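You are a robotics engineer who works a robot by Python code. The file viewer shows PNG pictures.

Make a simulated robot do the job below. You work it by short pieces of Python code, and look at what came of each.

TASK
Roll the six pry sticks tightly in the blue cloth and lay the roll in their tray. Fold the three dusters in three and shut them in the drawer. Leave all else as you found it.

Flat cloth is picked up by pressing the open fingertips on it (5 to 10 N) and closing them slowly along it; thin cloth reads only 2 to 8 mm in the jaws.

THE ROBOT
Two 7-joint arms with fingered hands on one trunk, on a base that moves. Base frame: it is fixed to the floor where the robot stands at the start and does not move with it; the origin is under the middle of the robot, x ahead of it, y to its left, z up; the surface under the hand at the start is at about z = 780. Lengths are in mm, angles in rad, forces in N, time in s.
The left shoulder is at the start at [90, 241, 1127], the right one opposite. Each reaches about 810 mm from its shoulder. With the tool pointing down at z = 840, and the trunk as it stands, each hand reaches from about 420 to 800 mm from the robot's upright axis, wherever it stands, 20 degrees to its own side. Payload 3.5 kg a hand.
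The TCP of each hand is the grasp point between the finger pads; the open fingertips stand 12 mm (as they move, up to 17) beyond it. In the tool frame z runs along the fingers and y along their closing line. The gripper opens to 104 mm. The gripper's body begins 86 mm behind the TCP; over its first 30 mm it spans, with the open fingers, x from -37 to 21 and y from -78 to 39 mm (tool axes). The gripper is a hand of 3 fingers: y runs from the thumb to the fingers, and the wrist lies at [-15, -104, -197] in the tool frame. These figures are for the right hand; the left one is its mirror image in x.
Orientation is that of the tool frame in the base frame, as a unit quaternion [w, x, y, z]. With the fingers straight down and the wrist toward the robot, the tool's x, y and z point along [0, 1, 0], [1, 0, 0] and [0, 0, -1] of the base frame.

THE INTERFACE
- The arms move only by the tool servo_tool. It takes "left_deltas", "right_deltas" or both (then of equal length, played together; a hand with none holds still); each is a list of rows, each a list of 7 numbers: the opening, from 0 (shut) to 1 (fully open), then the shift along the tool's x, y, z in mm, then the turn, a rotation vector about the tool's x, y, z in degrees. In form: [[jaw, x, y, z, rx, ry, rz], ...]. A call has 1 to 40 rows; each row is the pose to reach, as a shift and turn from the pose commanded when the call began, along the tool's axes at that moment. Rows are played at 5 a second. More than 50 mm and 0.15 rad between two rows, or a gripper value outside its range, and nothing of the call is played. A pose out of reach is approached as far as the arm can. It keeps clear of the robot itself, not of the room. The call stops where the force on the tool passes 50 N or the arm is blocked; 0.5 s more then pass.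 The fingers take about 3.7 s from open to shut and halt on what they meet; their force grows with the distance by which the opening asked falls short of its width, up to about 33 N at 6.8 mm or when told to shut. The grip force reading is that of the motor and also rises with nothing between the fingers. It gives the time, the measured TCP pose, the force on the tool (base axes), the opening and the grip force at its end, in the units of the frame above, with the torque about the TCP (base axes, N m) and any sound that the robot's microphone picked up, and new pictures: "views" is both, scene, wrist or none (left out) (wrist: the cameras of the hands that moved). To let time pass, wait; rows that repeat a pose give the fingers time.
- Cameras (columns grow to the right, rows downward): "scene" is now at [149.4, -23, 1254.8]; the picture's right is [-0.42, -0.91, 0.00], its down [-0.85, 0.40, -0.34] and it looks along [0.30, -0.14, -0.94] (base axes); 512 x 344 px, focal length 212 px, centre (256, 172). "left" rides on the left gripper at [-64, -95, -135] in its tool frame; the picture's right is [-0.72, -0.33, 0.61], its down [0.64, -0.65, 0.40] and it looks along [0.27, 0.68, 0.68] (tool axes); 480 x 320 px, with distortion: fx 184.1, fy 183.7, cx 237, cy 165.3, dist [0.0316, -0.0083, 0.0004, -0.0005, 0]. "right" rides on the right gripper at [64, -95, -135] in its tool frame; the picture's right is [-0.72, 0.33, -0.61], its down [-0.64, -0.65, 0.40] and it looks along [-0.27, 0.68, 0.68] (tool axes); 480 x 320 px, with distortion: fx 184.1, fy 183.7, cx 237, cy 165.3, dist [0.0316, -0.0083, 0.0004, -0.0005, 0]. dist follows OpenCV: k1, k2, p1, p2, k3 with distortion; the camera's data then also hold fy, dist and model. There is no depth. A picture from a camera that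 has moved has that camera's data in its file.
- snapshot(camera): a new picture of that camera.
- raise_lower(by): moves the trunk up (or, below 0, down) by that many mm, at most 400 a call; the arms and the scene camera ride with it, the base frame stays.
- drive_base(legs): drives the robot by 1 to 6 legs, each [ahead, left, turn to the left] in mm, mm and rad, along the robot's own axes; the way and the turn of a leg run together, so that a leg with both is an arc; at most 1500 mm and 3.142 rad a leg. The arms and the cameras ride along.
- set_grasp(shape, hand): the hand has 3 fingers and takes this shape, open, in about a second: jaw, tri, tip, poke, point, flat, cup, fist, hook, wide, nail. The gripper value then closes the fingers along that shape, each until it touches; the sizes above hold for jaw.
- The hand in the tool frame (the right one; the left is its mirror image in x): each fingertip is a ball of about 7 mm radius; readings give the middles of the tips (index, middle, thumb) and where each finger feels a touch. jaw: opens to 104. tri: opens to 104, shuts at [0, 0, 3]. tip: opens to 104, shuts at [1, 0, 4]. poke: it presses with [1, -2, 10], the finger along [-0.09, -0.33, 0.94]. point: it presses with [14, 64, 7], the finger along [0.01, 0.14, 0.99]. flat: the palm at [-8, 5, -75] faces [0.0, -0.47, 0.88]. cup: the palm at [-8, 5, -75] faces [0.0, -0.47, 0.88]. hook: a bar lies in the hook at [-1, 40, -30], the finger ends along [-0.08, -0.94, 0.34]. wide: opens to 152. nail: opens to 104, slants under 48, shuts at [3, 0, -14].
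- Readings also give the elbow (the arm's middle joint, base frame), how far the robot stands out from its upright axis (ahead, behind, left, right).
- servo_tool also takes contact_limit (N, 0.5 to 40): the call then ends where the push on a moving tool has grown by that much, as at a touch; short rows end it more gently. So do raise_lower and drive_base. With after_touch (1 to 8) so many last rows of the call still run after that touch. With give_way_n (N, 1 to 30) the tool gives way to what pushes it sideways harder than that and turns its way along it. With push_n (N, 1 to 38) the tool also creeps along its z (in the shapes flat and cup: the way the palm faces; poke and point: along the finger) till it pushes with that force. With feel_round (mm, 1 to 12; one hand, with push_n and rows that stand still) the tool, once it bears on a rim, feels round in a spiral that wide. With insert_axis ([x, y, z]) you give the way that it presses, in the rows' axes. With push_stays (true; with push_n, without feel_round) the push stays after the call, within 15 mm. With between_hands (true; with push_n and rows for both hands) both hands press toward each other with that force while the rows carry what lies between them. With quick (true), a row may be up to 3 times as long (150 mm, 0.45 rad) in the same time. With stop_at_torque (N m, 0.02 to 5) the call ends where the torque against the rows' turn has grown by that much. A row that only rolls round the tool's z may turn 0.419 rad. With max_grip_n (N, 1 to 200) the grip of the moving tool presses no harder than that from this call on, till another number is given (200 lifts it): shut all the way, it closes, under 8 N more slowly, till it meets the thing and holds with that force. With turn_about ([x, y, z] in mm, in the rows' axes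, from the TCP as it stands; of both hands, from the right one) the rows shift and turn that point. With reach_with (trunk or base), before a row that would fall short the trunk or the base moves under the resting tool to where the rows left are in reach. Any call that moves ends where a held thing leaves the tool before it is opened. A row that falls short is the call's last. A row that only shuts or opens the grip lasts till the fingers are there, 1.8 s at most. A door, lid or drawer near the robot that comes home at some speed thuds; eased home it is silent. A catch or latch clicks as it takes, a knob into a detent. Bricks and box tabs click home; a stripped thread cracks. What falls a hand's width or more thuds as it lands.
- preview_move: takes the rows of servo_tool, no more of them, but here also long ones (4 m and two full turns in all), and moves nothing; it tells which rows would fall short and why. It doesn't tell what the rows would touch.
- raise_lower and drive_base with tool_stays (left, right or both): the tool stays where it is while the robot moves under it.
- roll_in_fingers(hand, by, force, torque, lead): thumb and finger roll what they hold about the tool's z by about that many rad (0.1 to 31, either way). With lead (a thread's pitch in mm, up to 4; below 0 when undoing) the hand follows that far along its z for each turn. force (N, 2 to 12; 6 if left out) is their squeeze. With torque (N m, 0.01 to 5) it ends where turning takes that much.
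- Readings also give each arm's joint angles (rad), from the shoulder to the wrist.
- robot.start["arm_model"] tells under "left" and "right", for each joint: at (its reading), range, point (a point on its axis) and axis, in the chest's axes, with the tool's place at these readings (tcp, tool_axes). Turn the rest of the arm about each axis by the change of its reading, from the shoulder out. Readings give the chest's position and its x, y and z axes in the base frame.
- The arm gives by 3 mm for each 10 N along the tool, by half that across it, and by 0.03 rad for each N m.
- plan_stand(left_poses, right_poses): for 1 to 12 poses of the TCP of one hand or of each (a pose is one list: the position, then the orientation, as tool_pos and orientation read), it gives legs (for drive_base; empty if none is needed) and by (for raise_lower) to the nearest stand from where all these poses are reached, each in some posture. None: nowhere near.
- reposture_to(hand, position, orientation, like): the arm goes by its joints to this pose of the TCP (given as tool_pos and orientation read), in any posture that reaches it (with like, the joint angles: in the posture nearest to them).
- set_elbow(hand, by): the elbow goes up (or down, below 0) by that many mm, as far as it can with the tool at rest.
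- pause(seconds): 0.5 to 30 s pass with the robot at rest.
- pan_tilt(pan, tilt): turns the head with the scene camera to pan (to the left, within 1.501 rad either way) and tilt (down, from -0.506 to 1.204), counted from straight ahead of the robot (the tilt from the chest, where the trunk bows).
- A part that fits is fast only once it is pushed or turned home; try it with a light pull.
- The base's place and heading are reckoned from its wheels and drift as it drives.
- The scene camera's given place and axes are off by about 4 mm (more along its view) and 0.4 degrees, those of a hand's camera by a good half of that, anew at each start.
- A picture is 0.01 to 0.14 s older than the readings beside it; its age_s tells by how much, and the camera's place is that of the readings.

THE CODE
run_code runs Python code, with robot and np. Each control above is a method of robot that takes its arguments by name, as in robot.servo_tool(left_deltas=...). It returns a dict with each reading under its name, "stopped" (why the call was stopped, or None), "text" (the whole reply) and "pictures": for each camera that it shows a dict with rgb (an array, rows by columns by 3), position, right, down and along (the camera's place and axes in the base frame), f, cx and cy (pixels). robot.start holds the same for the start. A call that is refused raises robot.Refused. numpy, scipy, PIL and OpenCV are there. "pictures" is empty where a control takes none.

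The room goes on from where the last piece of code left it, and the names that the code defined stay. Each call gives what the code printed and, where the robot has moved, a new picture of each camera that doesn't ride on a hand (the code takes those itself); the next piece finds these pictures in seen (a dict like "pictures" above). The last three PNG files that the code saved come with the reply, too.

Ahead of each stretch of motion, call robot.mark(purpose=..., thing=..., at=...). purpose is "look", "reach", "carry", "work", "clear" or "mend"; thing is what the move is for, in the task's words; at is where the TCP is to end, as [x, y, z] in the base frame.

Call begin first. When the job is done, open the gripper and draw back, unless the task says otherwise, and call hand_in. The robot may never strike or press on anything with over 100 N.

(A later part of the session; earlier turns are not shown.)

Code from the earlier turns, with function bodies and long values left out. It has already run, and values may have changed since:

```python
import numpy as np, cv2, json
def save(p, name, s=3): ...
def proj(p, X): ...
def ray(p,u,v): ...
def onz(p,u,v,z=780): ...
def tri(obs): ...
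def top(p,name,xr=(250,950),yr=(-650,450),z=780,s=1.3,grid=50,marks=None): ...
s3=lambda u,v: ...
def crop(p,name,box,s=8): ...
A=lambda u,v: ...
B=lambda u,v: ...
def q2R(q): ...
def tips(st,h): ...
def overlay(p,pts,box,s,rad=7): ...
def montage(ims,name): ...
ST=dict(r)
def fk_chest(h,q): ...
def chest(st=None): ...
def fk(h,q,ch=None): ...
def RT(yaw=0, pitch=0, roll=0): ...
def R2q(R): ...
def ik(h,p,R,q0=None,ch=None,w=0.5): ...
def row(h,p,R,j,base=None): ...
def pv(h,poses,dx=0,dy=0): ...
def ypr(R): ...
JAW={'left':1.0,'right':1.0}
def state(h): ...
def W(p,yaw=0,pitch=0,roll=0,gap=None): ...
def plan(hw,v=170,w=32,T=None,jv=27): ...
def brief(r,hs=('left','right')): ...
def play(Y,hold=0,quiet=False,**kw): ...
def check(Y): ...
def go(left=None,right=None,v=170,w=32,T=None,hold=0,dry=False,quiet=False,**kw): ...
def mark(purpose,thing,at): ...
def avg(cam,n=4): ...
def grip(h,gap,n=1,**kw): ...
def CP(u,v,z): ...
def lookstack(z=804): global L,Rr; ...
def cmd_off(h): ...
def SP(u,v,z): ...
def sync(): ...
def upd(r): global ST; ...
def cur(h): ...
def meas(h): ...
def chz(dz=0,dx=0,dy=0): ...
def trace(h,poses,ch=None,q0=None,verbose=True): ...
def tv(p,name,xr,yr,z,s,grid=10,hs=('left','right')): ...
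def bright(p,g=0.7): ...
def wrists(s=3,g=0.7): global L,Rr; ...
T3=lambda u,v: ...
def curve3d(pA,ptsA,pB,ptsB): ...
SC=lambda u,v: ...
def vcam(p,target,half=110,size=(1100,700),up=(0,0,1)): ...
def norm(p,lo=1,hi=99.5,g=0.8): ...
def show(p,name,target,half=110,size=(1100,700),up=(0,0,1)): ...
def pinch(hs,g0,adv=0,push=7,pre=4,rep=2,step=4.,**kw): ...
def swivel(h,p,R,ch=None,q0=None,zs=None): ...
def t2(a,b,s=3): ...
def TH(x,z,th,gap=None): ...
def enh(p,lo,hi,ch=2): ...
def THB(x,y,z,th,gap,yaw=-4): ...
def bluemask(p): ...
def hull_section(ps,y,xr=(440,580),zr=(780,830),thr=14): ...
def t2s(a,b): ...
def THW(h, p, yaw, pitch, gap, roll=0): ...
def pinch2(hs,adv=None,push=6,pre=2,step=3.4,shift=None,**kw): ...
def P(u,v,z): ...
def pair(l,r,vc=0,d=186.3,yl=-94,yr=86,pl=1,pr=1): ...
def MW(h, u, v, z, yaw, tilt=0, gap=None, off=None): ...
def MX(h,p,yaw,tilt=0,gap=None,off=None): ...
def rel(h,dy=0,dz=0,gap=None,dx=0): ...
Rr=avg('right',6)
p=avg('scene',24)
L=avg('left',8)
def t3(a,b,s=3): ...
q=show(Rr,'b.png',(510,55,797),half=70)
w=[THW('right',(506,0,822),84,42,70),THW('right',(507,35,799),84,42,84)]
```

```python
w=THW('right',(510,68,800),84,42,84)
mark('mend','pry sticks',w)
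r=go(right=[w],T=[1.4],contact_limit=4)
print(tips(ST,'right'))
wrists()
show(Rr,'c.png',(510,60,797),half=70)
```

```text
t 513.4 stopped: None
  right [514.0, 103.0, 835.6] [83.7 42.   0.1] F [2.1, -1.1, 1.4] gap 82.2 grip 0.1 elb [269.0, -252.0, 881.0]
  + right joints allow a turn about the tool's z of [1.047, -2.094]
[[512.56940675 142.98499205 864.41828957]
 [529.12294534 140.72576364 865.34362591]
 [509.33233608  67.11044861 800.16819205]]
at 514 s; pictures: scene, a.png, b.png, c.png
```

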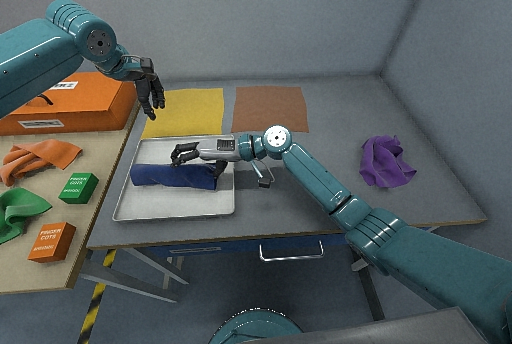

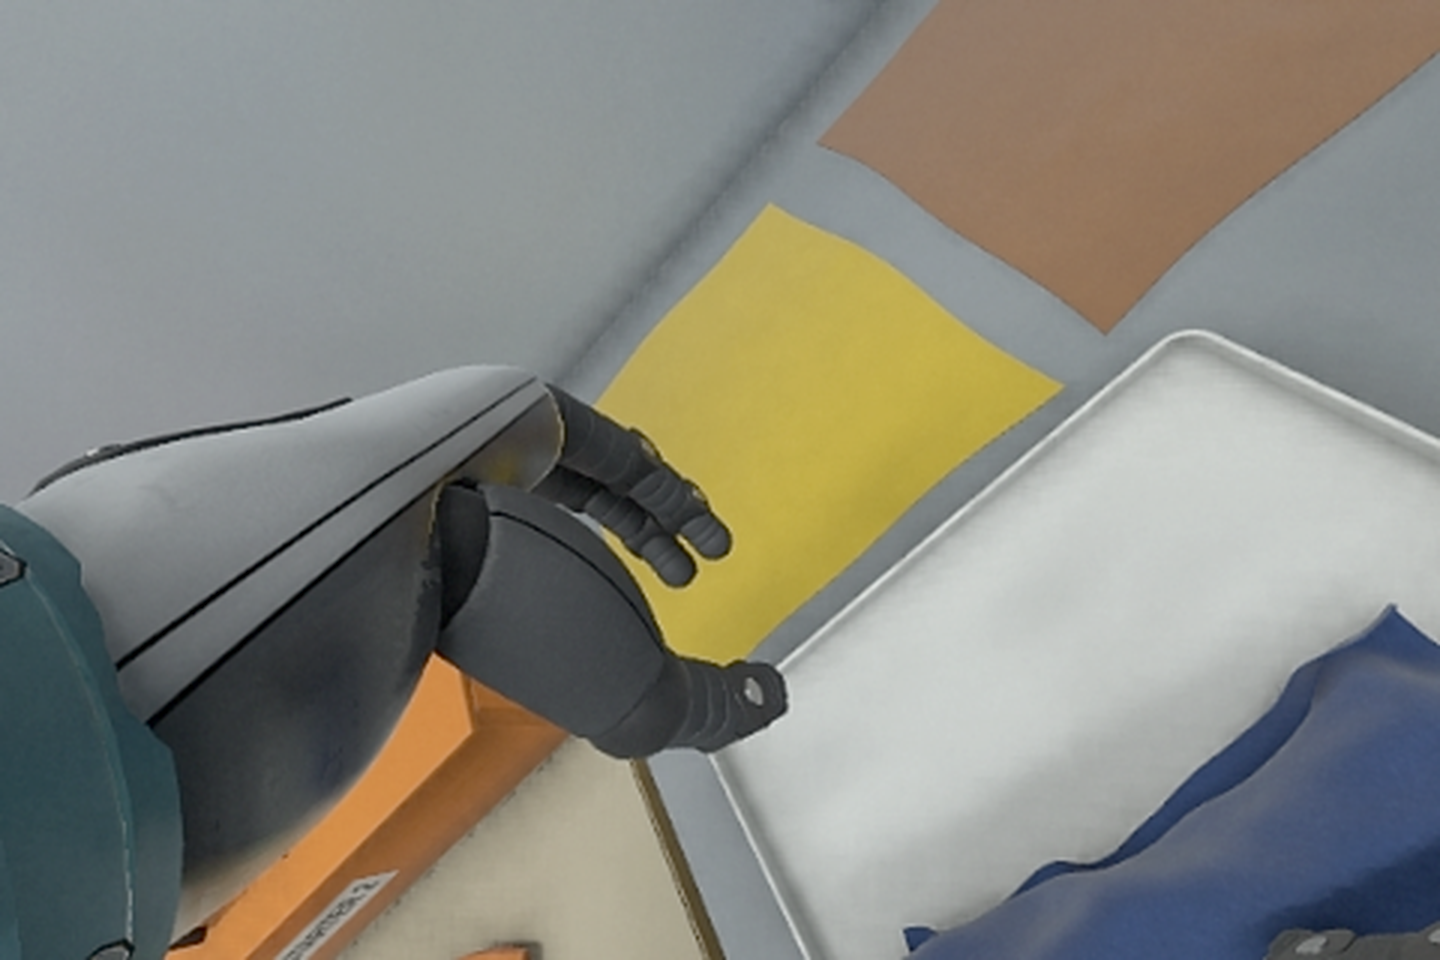

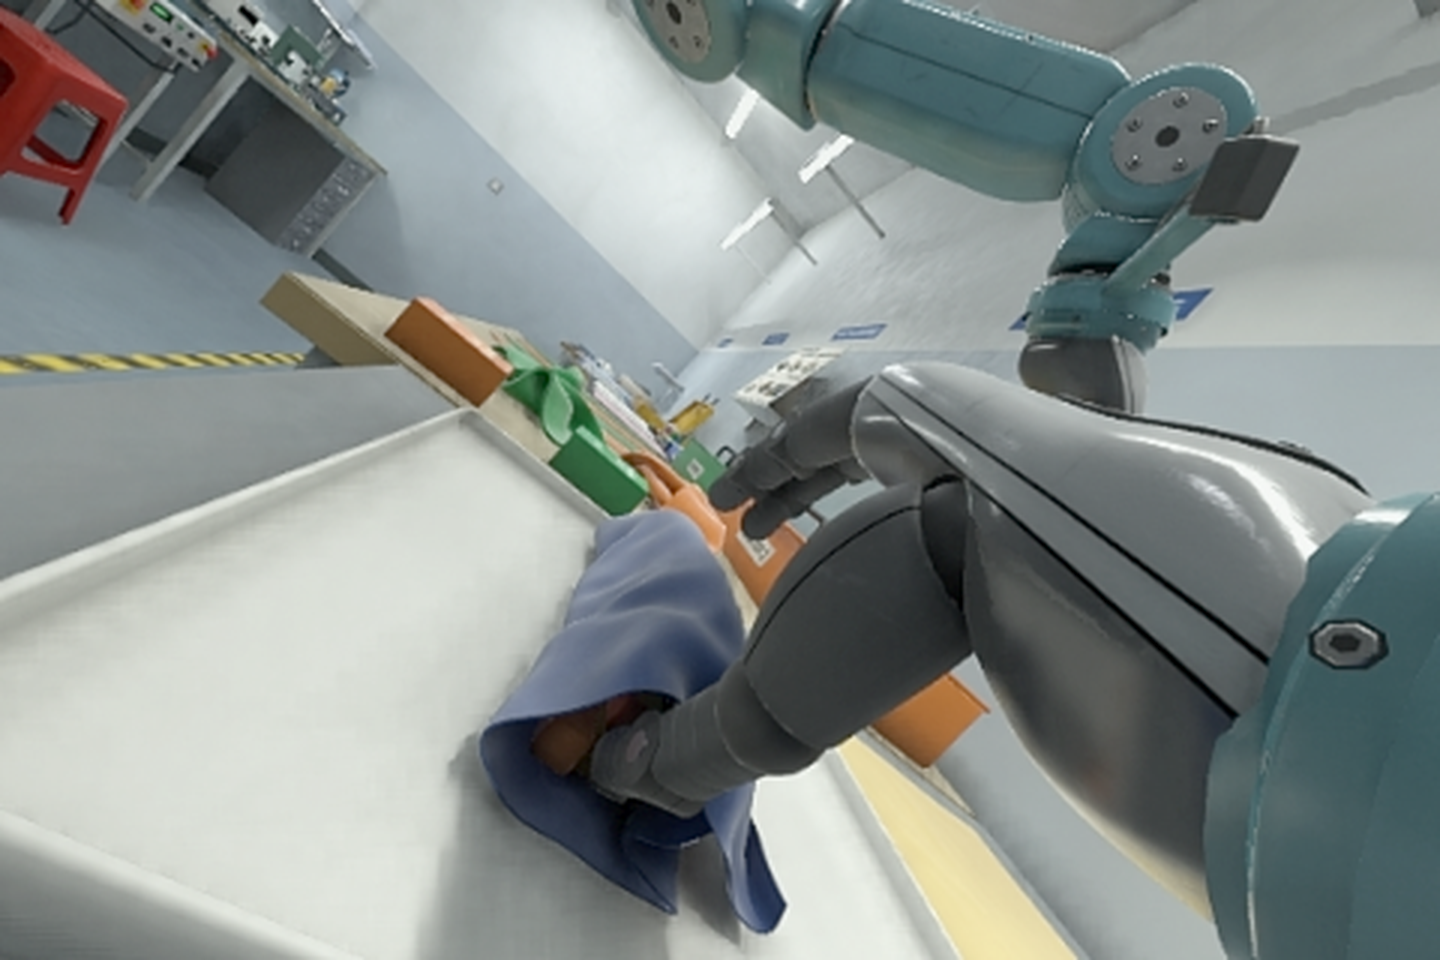

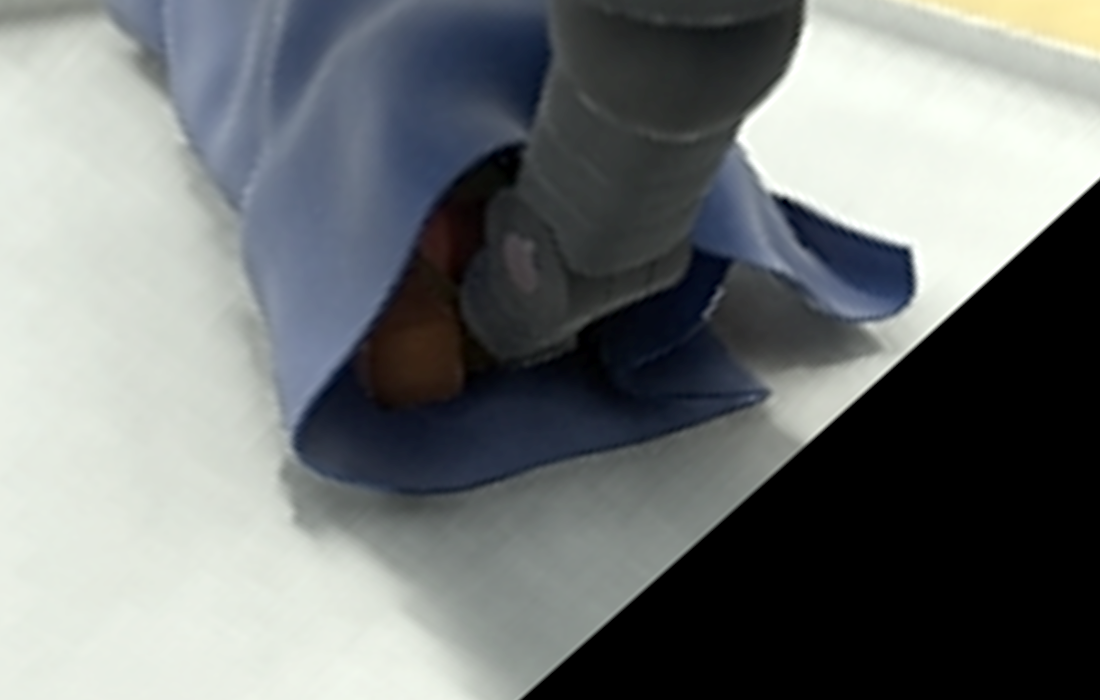

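```python
mark('mend','the roll',(519,70,797))
r=go(right=[THW('right',(506,34,801),84,42,84),THW('right',(510,-5,825),84,40,70),W((530,-85,845),82,34,0,gap=50)],
     left=[W((655,175,912),-8,-6,0,gap=52),W((610,130,900),-8,-2,0,gap=72),W((525,73,860),-7,1,0,gap=100)],T=[0.8,0.7,1.2])
r=go(left=[W((519,70,815),-7,1,0,gap=103),W((519,70,797.5),-7,1,0,gap=103)],T=[0.6,0.6])
print(tips(ST,'left'))
wrists()
show(Rr,'c.png',(515,60,797),half=80)
```

```text
t 516.8 stopped: None
  left [525.0, 73.6, 859.7] [-7.5  1.   0.1] F [0.0, -0.2, 0.0] gap 96.3 grip 0.0 elb [353.0, 374.0, 1054.0]
  right [530.5, -85.1, 845.7] [82.4 34.1  0. ] F [1.3, 0.3, 1.8] gap 48.3 grip 0.0 elb [257.0, -369.0, 907.0]
  + left joints allow a turn about the tool's z of [3.665, -1.92]
  + right joints allow a turn about the tool's z of [2.443, -2.269]
t 518.4 stopped: None
  left [519.2, 69.5, 797.1] [-6.9  1.   0.1] F [-0.5, -0.2, 0.2] gap 102.9 grip 0.1 elb [346.0, 367.0, 1023.0]
  + left joints allow a turn about the tool's z of [3.665, -2.094]
[[572.68146035  56.48906865 794.21919031]
 [578.40527751  73.82739292 794.19848571]
 [459.64025882  76.30239405 793.38319143]]
at 518 s; pictures: scene, a.png, b.png, c.png
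```

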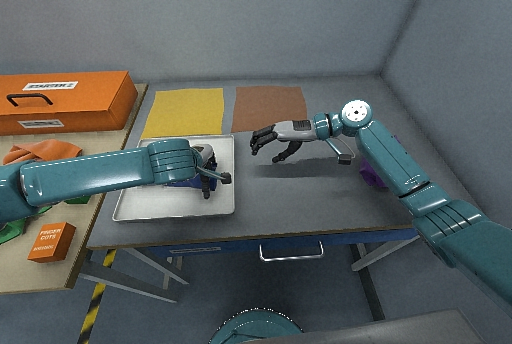

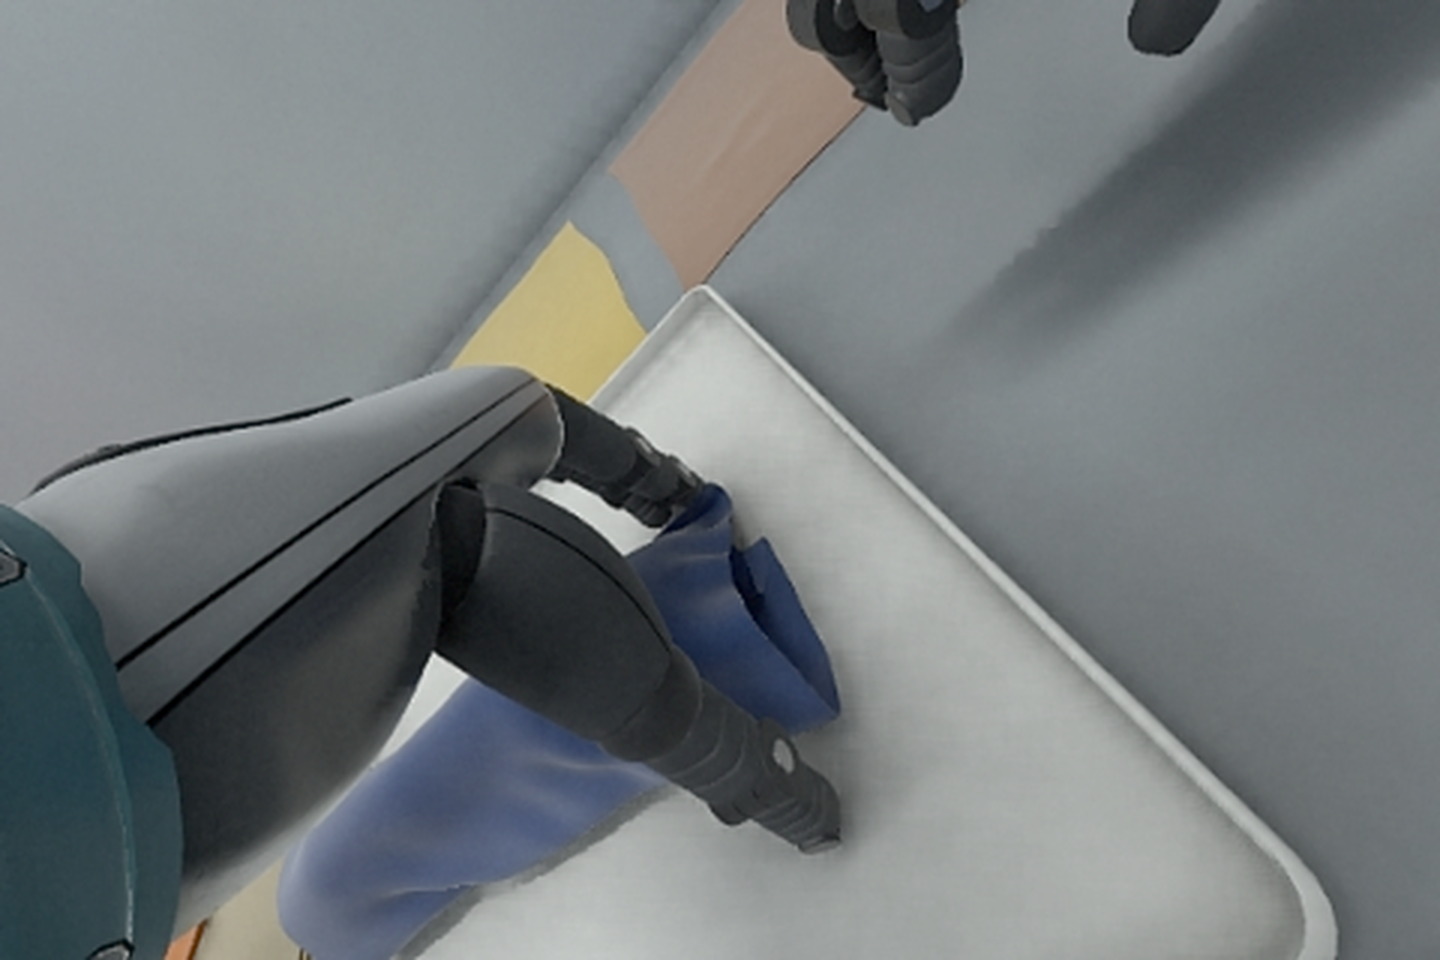

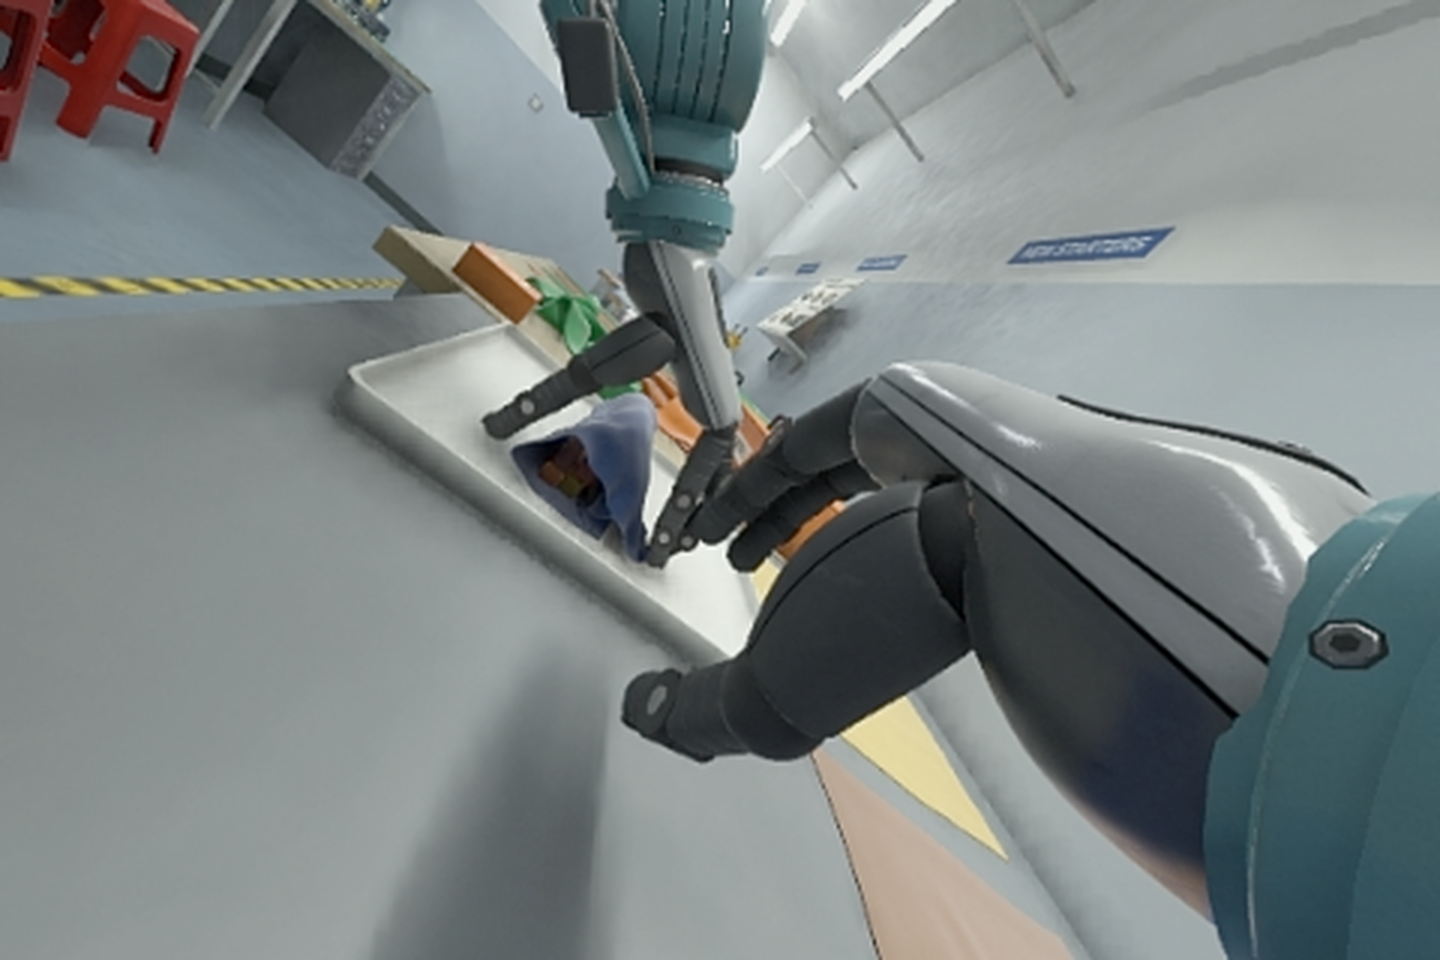

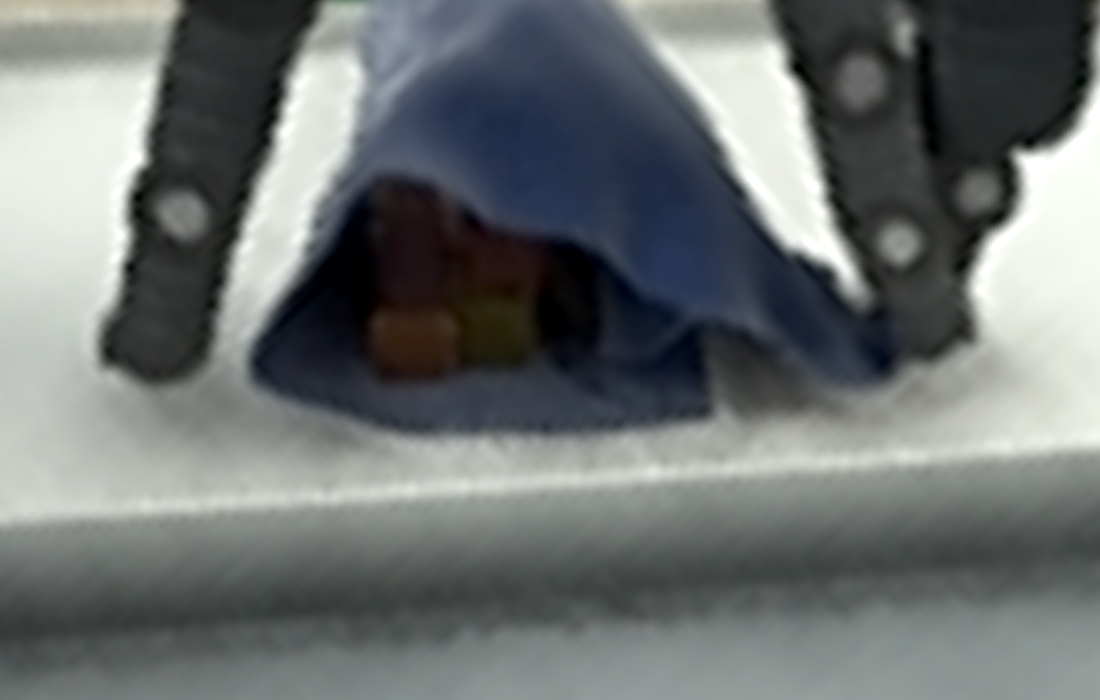

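```python
wrists()
print(state('left')); print(state('right'))
v=show(Rr,'c.png',(515,60,797),half=80)
import inspect
```

```text
[ 5.19245501e+02  6.95635241e+01  7.97133189e+02 -6.89526943e+00
  9.71008792e-01  5.85001164e-02  9.90384615e-01]
[ 5.30336515e+02 -8.49282002e+01  8.45283570e+02  8.24321744e+01
  3.40345217e+01  3.73460596e-02  4.80769231e-01]
at 518 s; pictures: a.png, b.png, c.png
```

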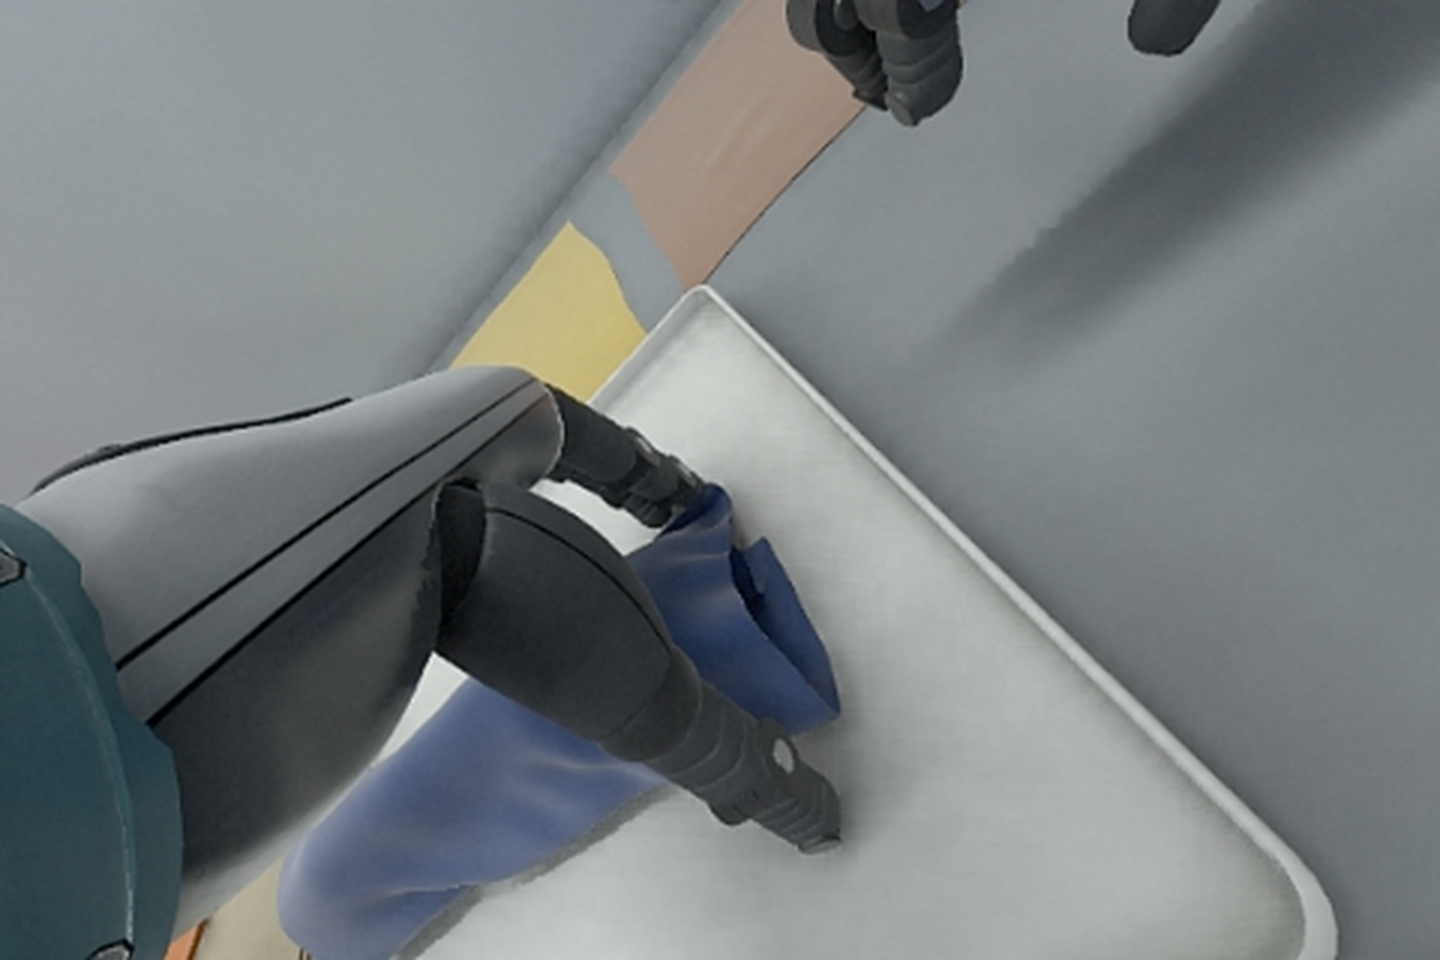

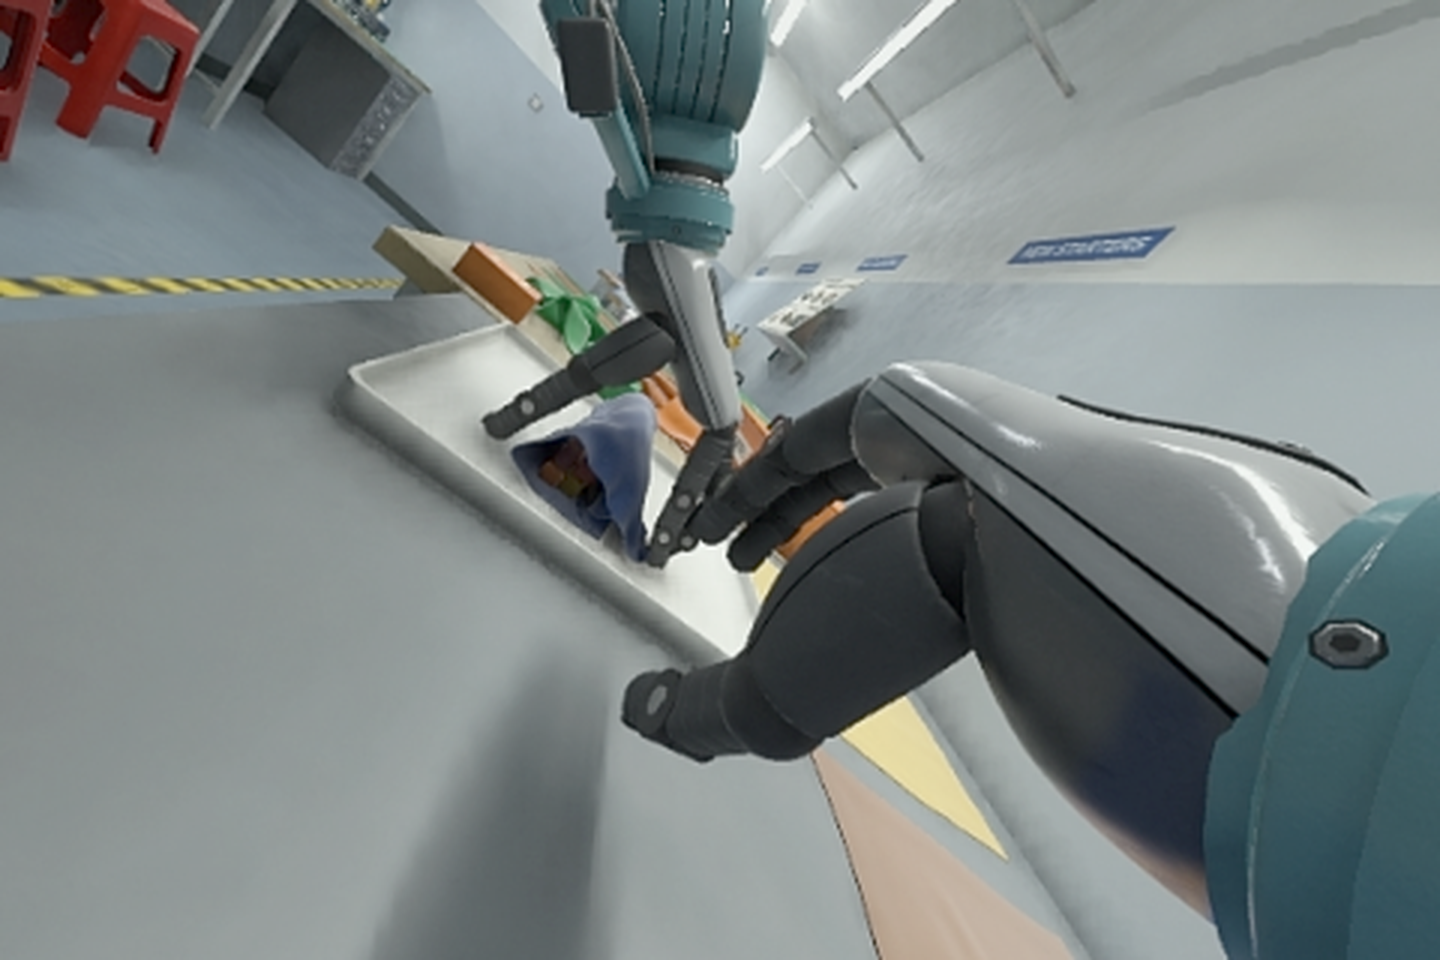

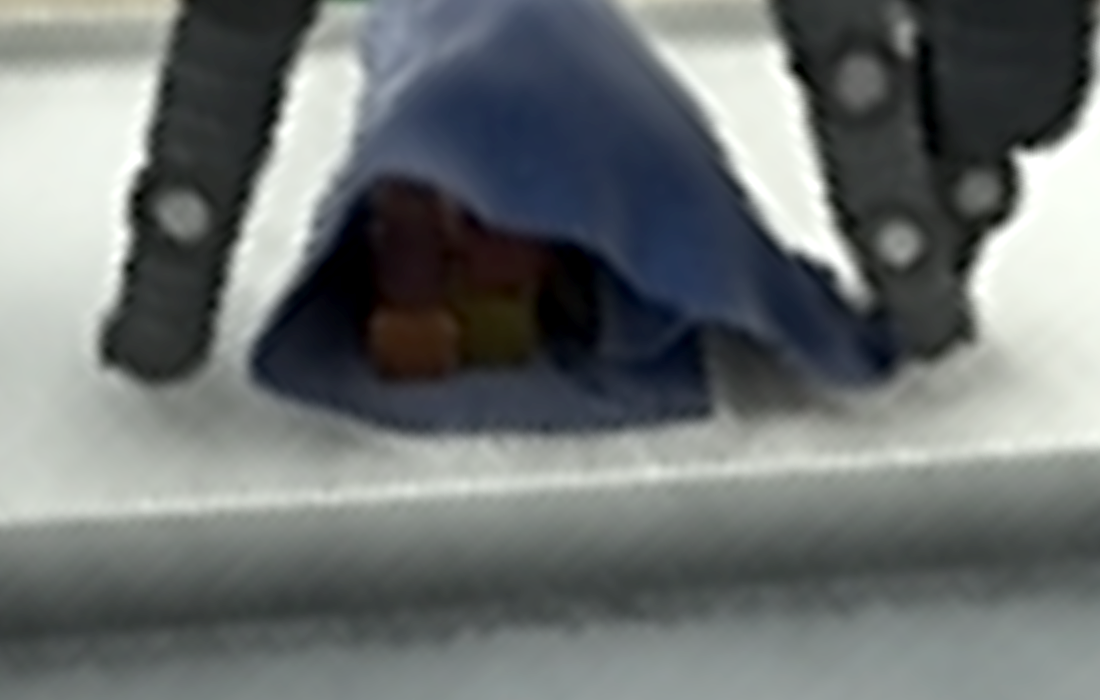

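```python
mark('work','roll of pry sticks',(511,70,797))
go(left=[rel('left',dy=-7,dz=-0.3,gap=44)],T=[2.6],hold=2,max_grip_n=5)
wrists()
v=show(Rr,'c.png',(515,60,797),half=80)
print(state('left'))
```

```text
t 522.5 stopped: None
  left [511.8, 70.6, 797.1] [-7.   0.9  0.1] F [-0.5, -0.4, -0.3] gap 46.8 grip 5.1 elb [344.0, 370.0, 1021.0]
  + left_mean force [-0.36, -0.26, -0.29]
  + right_mean force [1.24, 0.15, 1.63]
  + left joints allow a turn about the tool's z of [3.665, -1.92]
[ 5.11888581e+02  7.02447675e+01  7.96603637e+02 -6.97180377e+00
  8.84467661e-01  1.35034465e-01  4.23076923e-01]
at 523 s; pictures: scene, a.png, b.png, c.png
```

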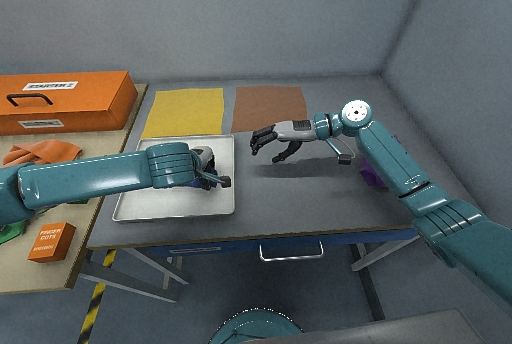

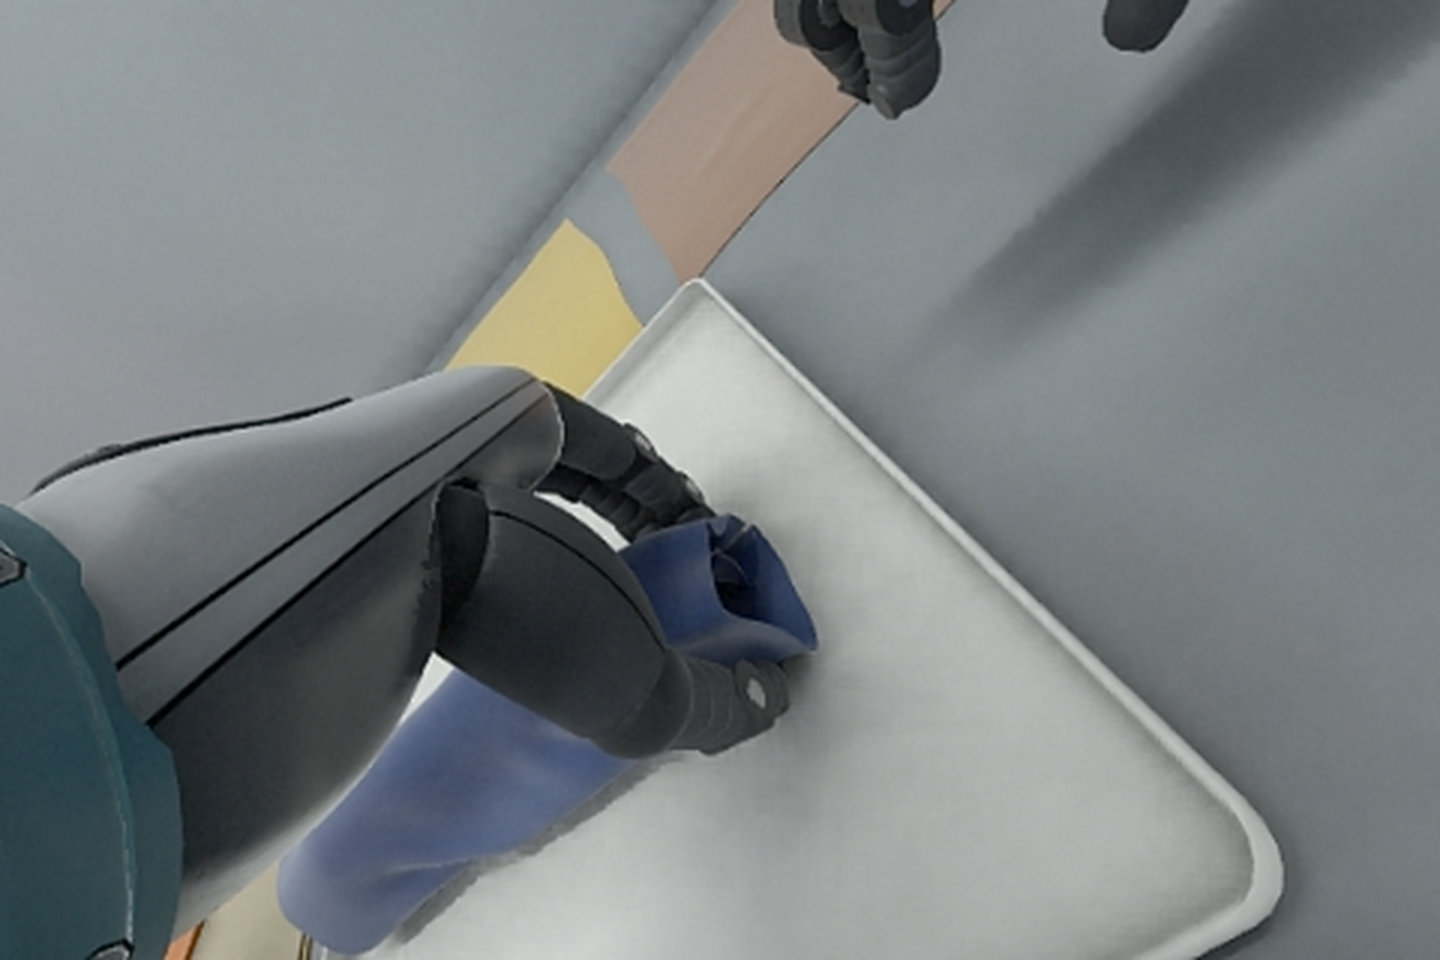

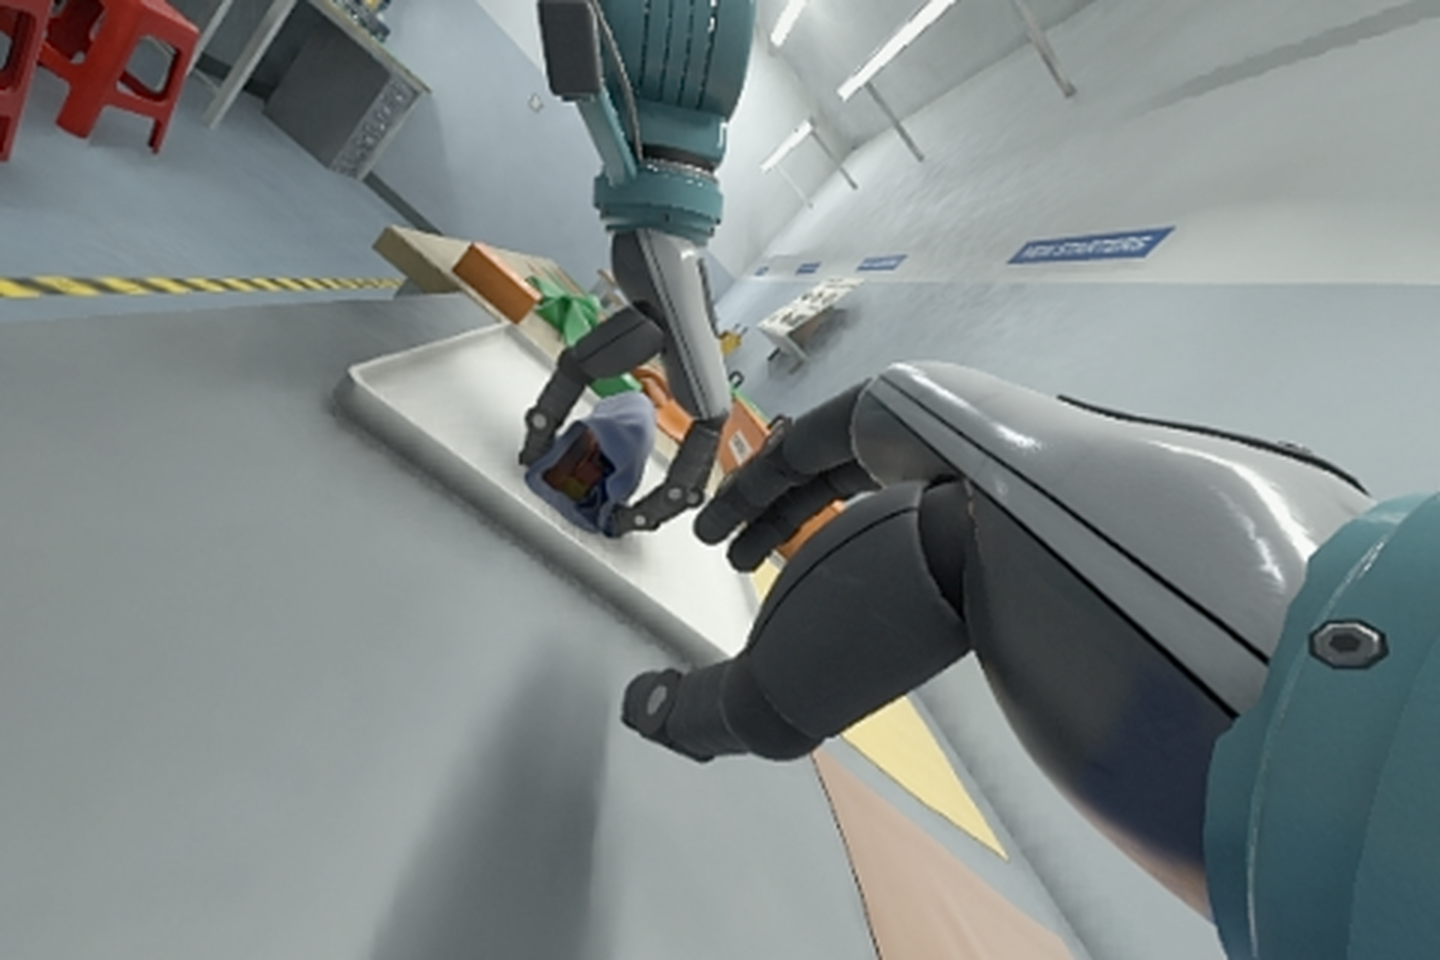

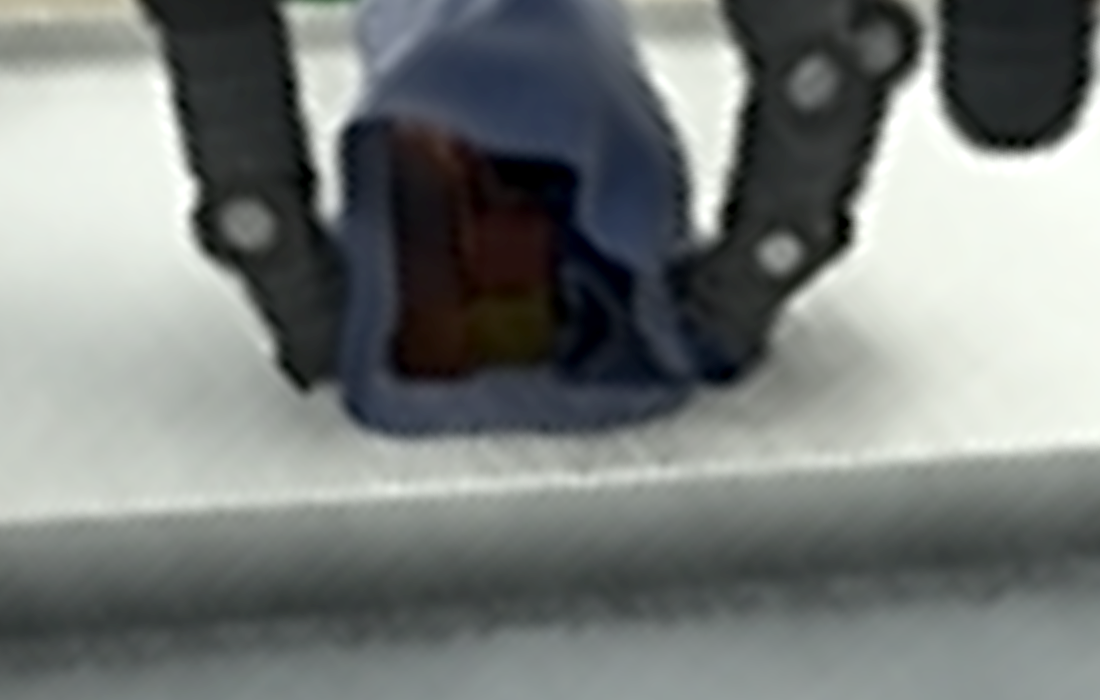

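```python
JAW['left']=46.8/104
mark('clear','roll of pry sticks',(505,110,880))
go(left=[rel('left',dy=0,dz=1,gap=70),rel('left',dy=0,dz=45,gap=76),W((505,110,880),-7,1,gap=76)],T=[1.2,0.7,0.6],max_grip_n=200)
wrists()
v=show(Rr,'c.png',(515,60,797),half=80)
print(state('left'))
```

```text
t 526.9 stopped: None
  left [504.7, 111.2, 879.9] [-6.5  1.1 -0.1] F [-0.1, -0.9, -0.9] gap 77.7 grip 0.1 elb [333.0, 411.0, 1066.0]
  + left joints allow a turn about the tool's z of [3.84, -1.92]
[ 5.04770873e+02  1.10658381e+02  8.79968845e+02 -6.48453319e+00
  1.14166949e+00 -9.76346476e-02  7.30769231e-01]
at 527 s; pictures: scene, a.png, b.png, c.png
```

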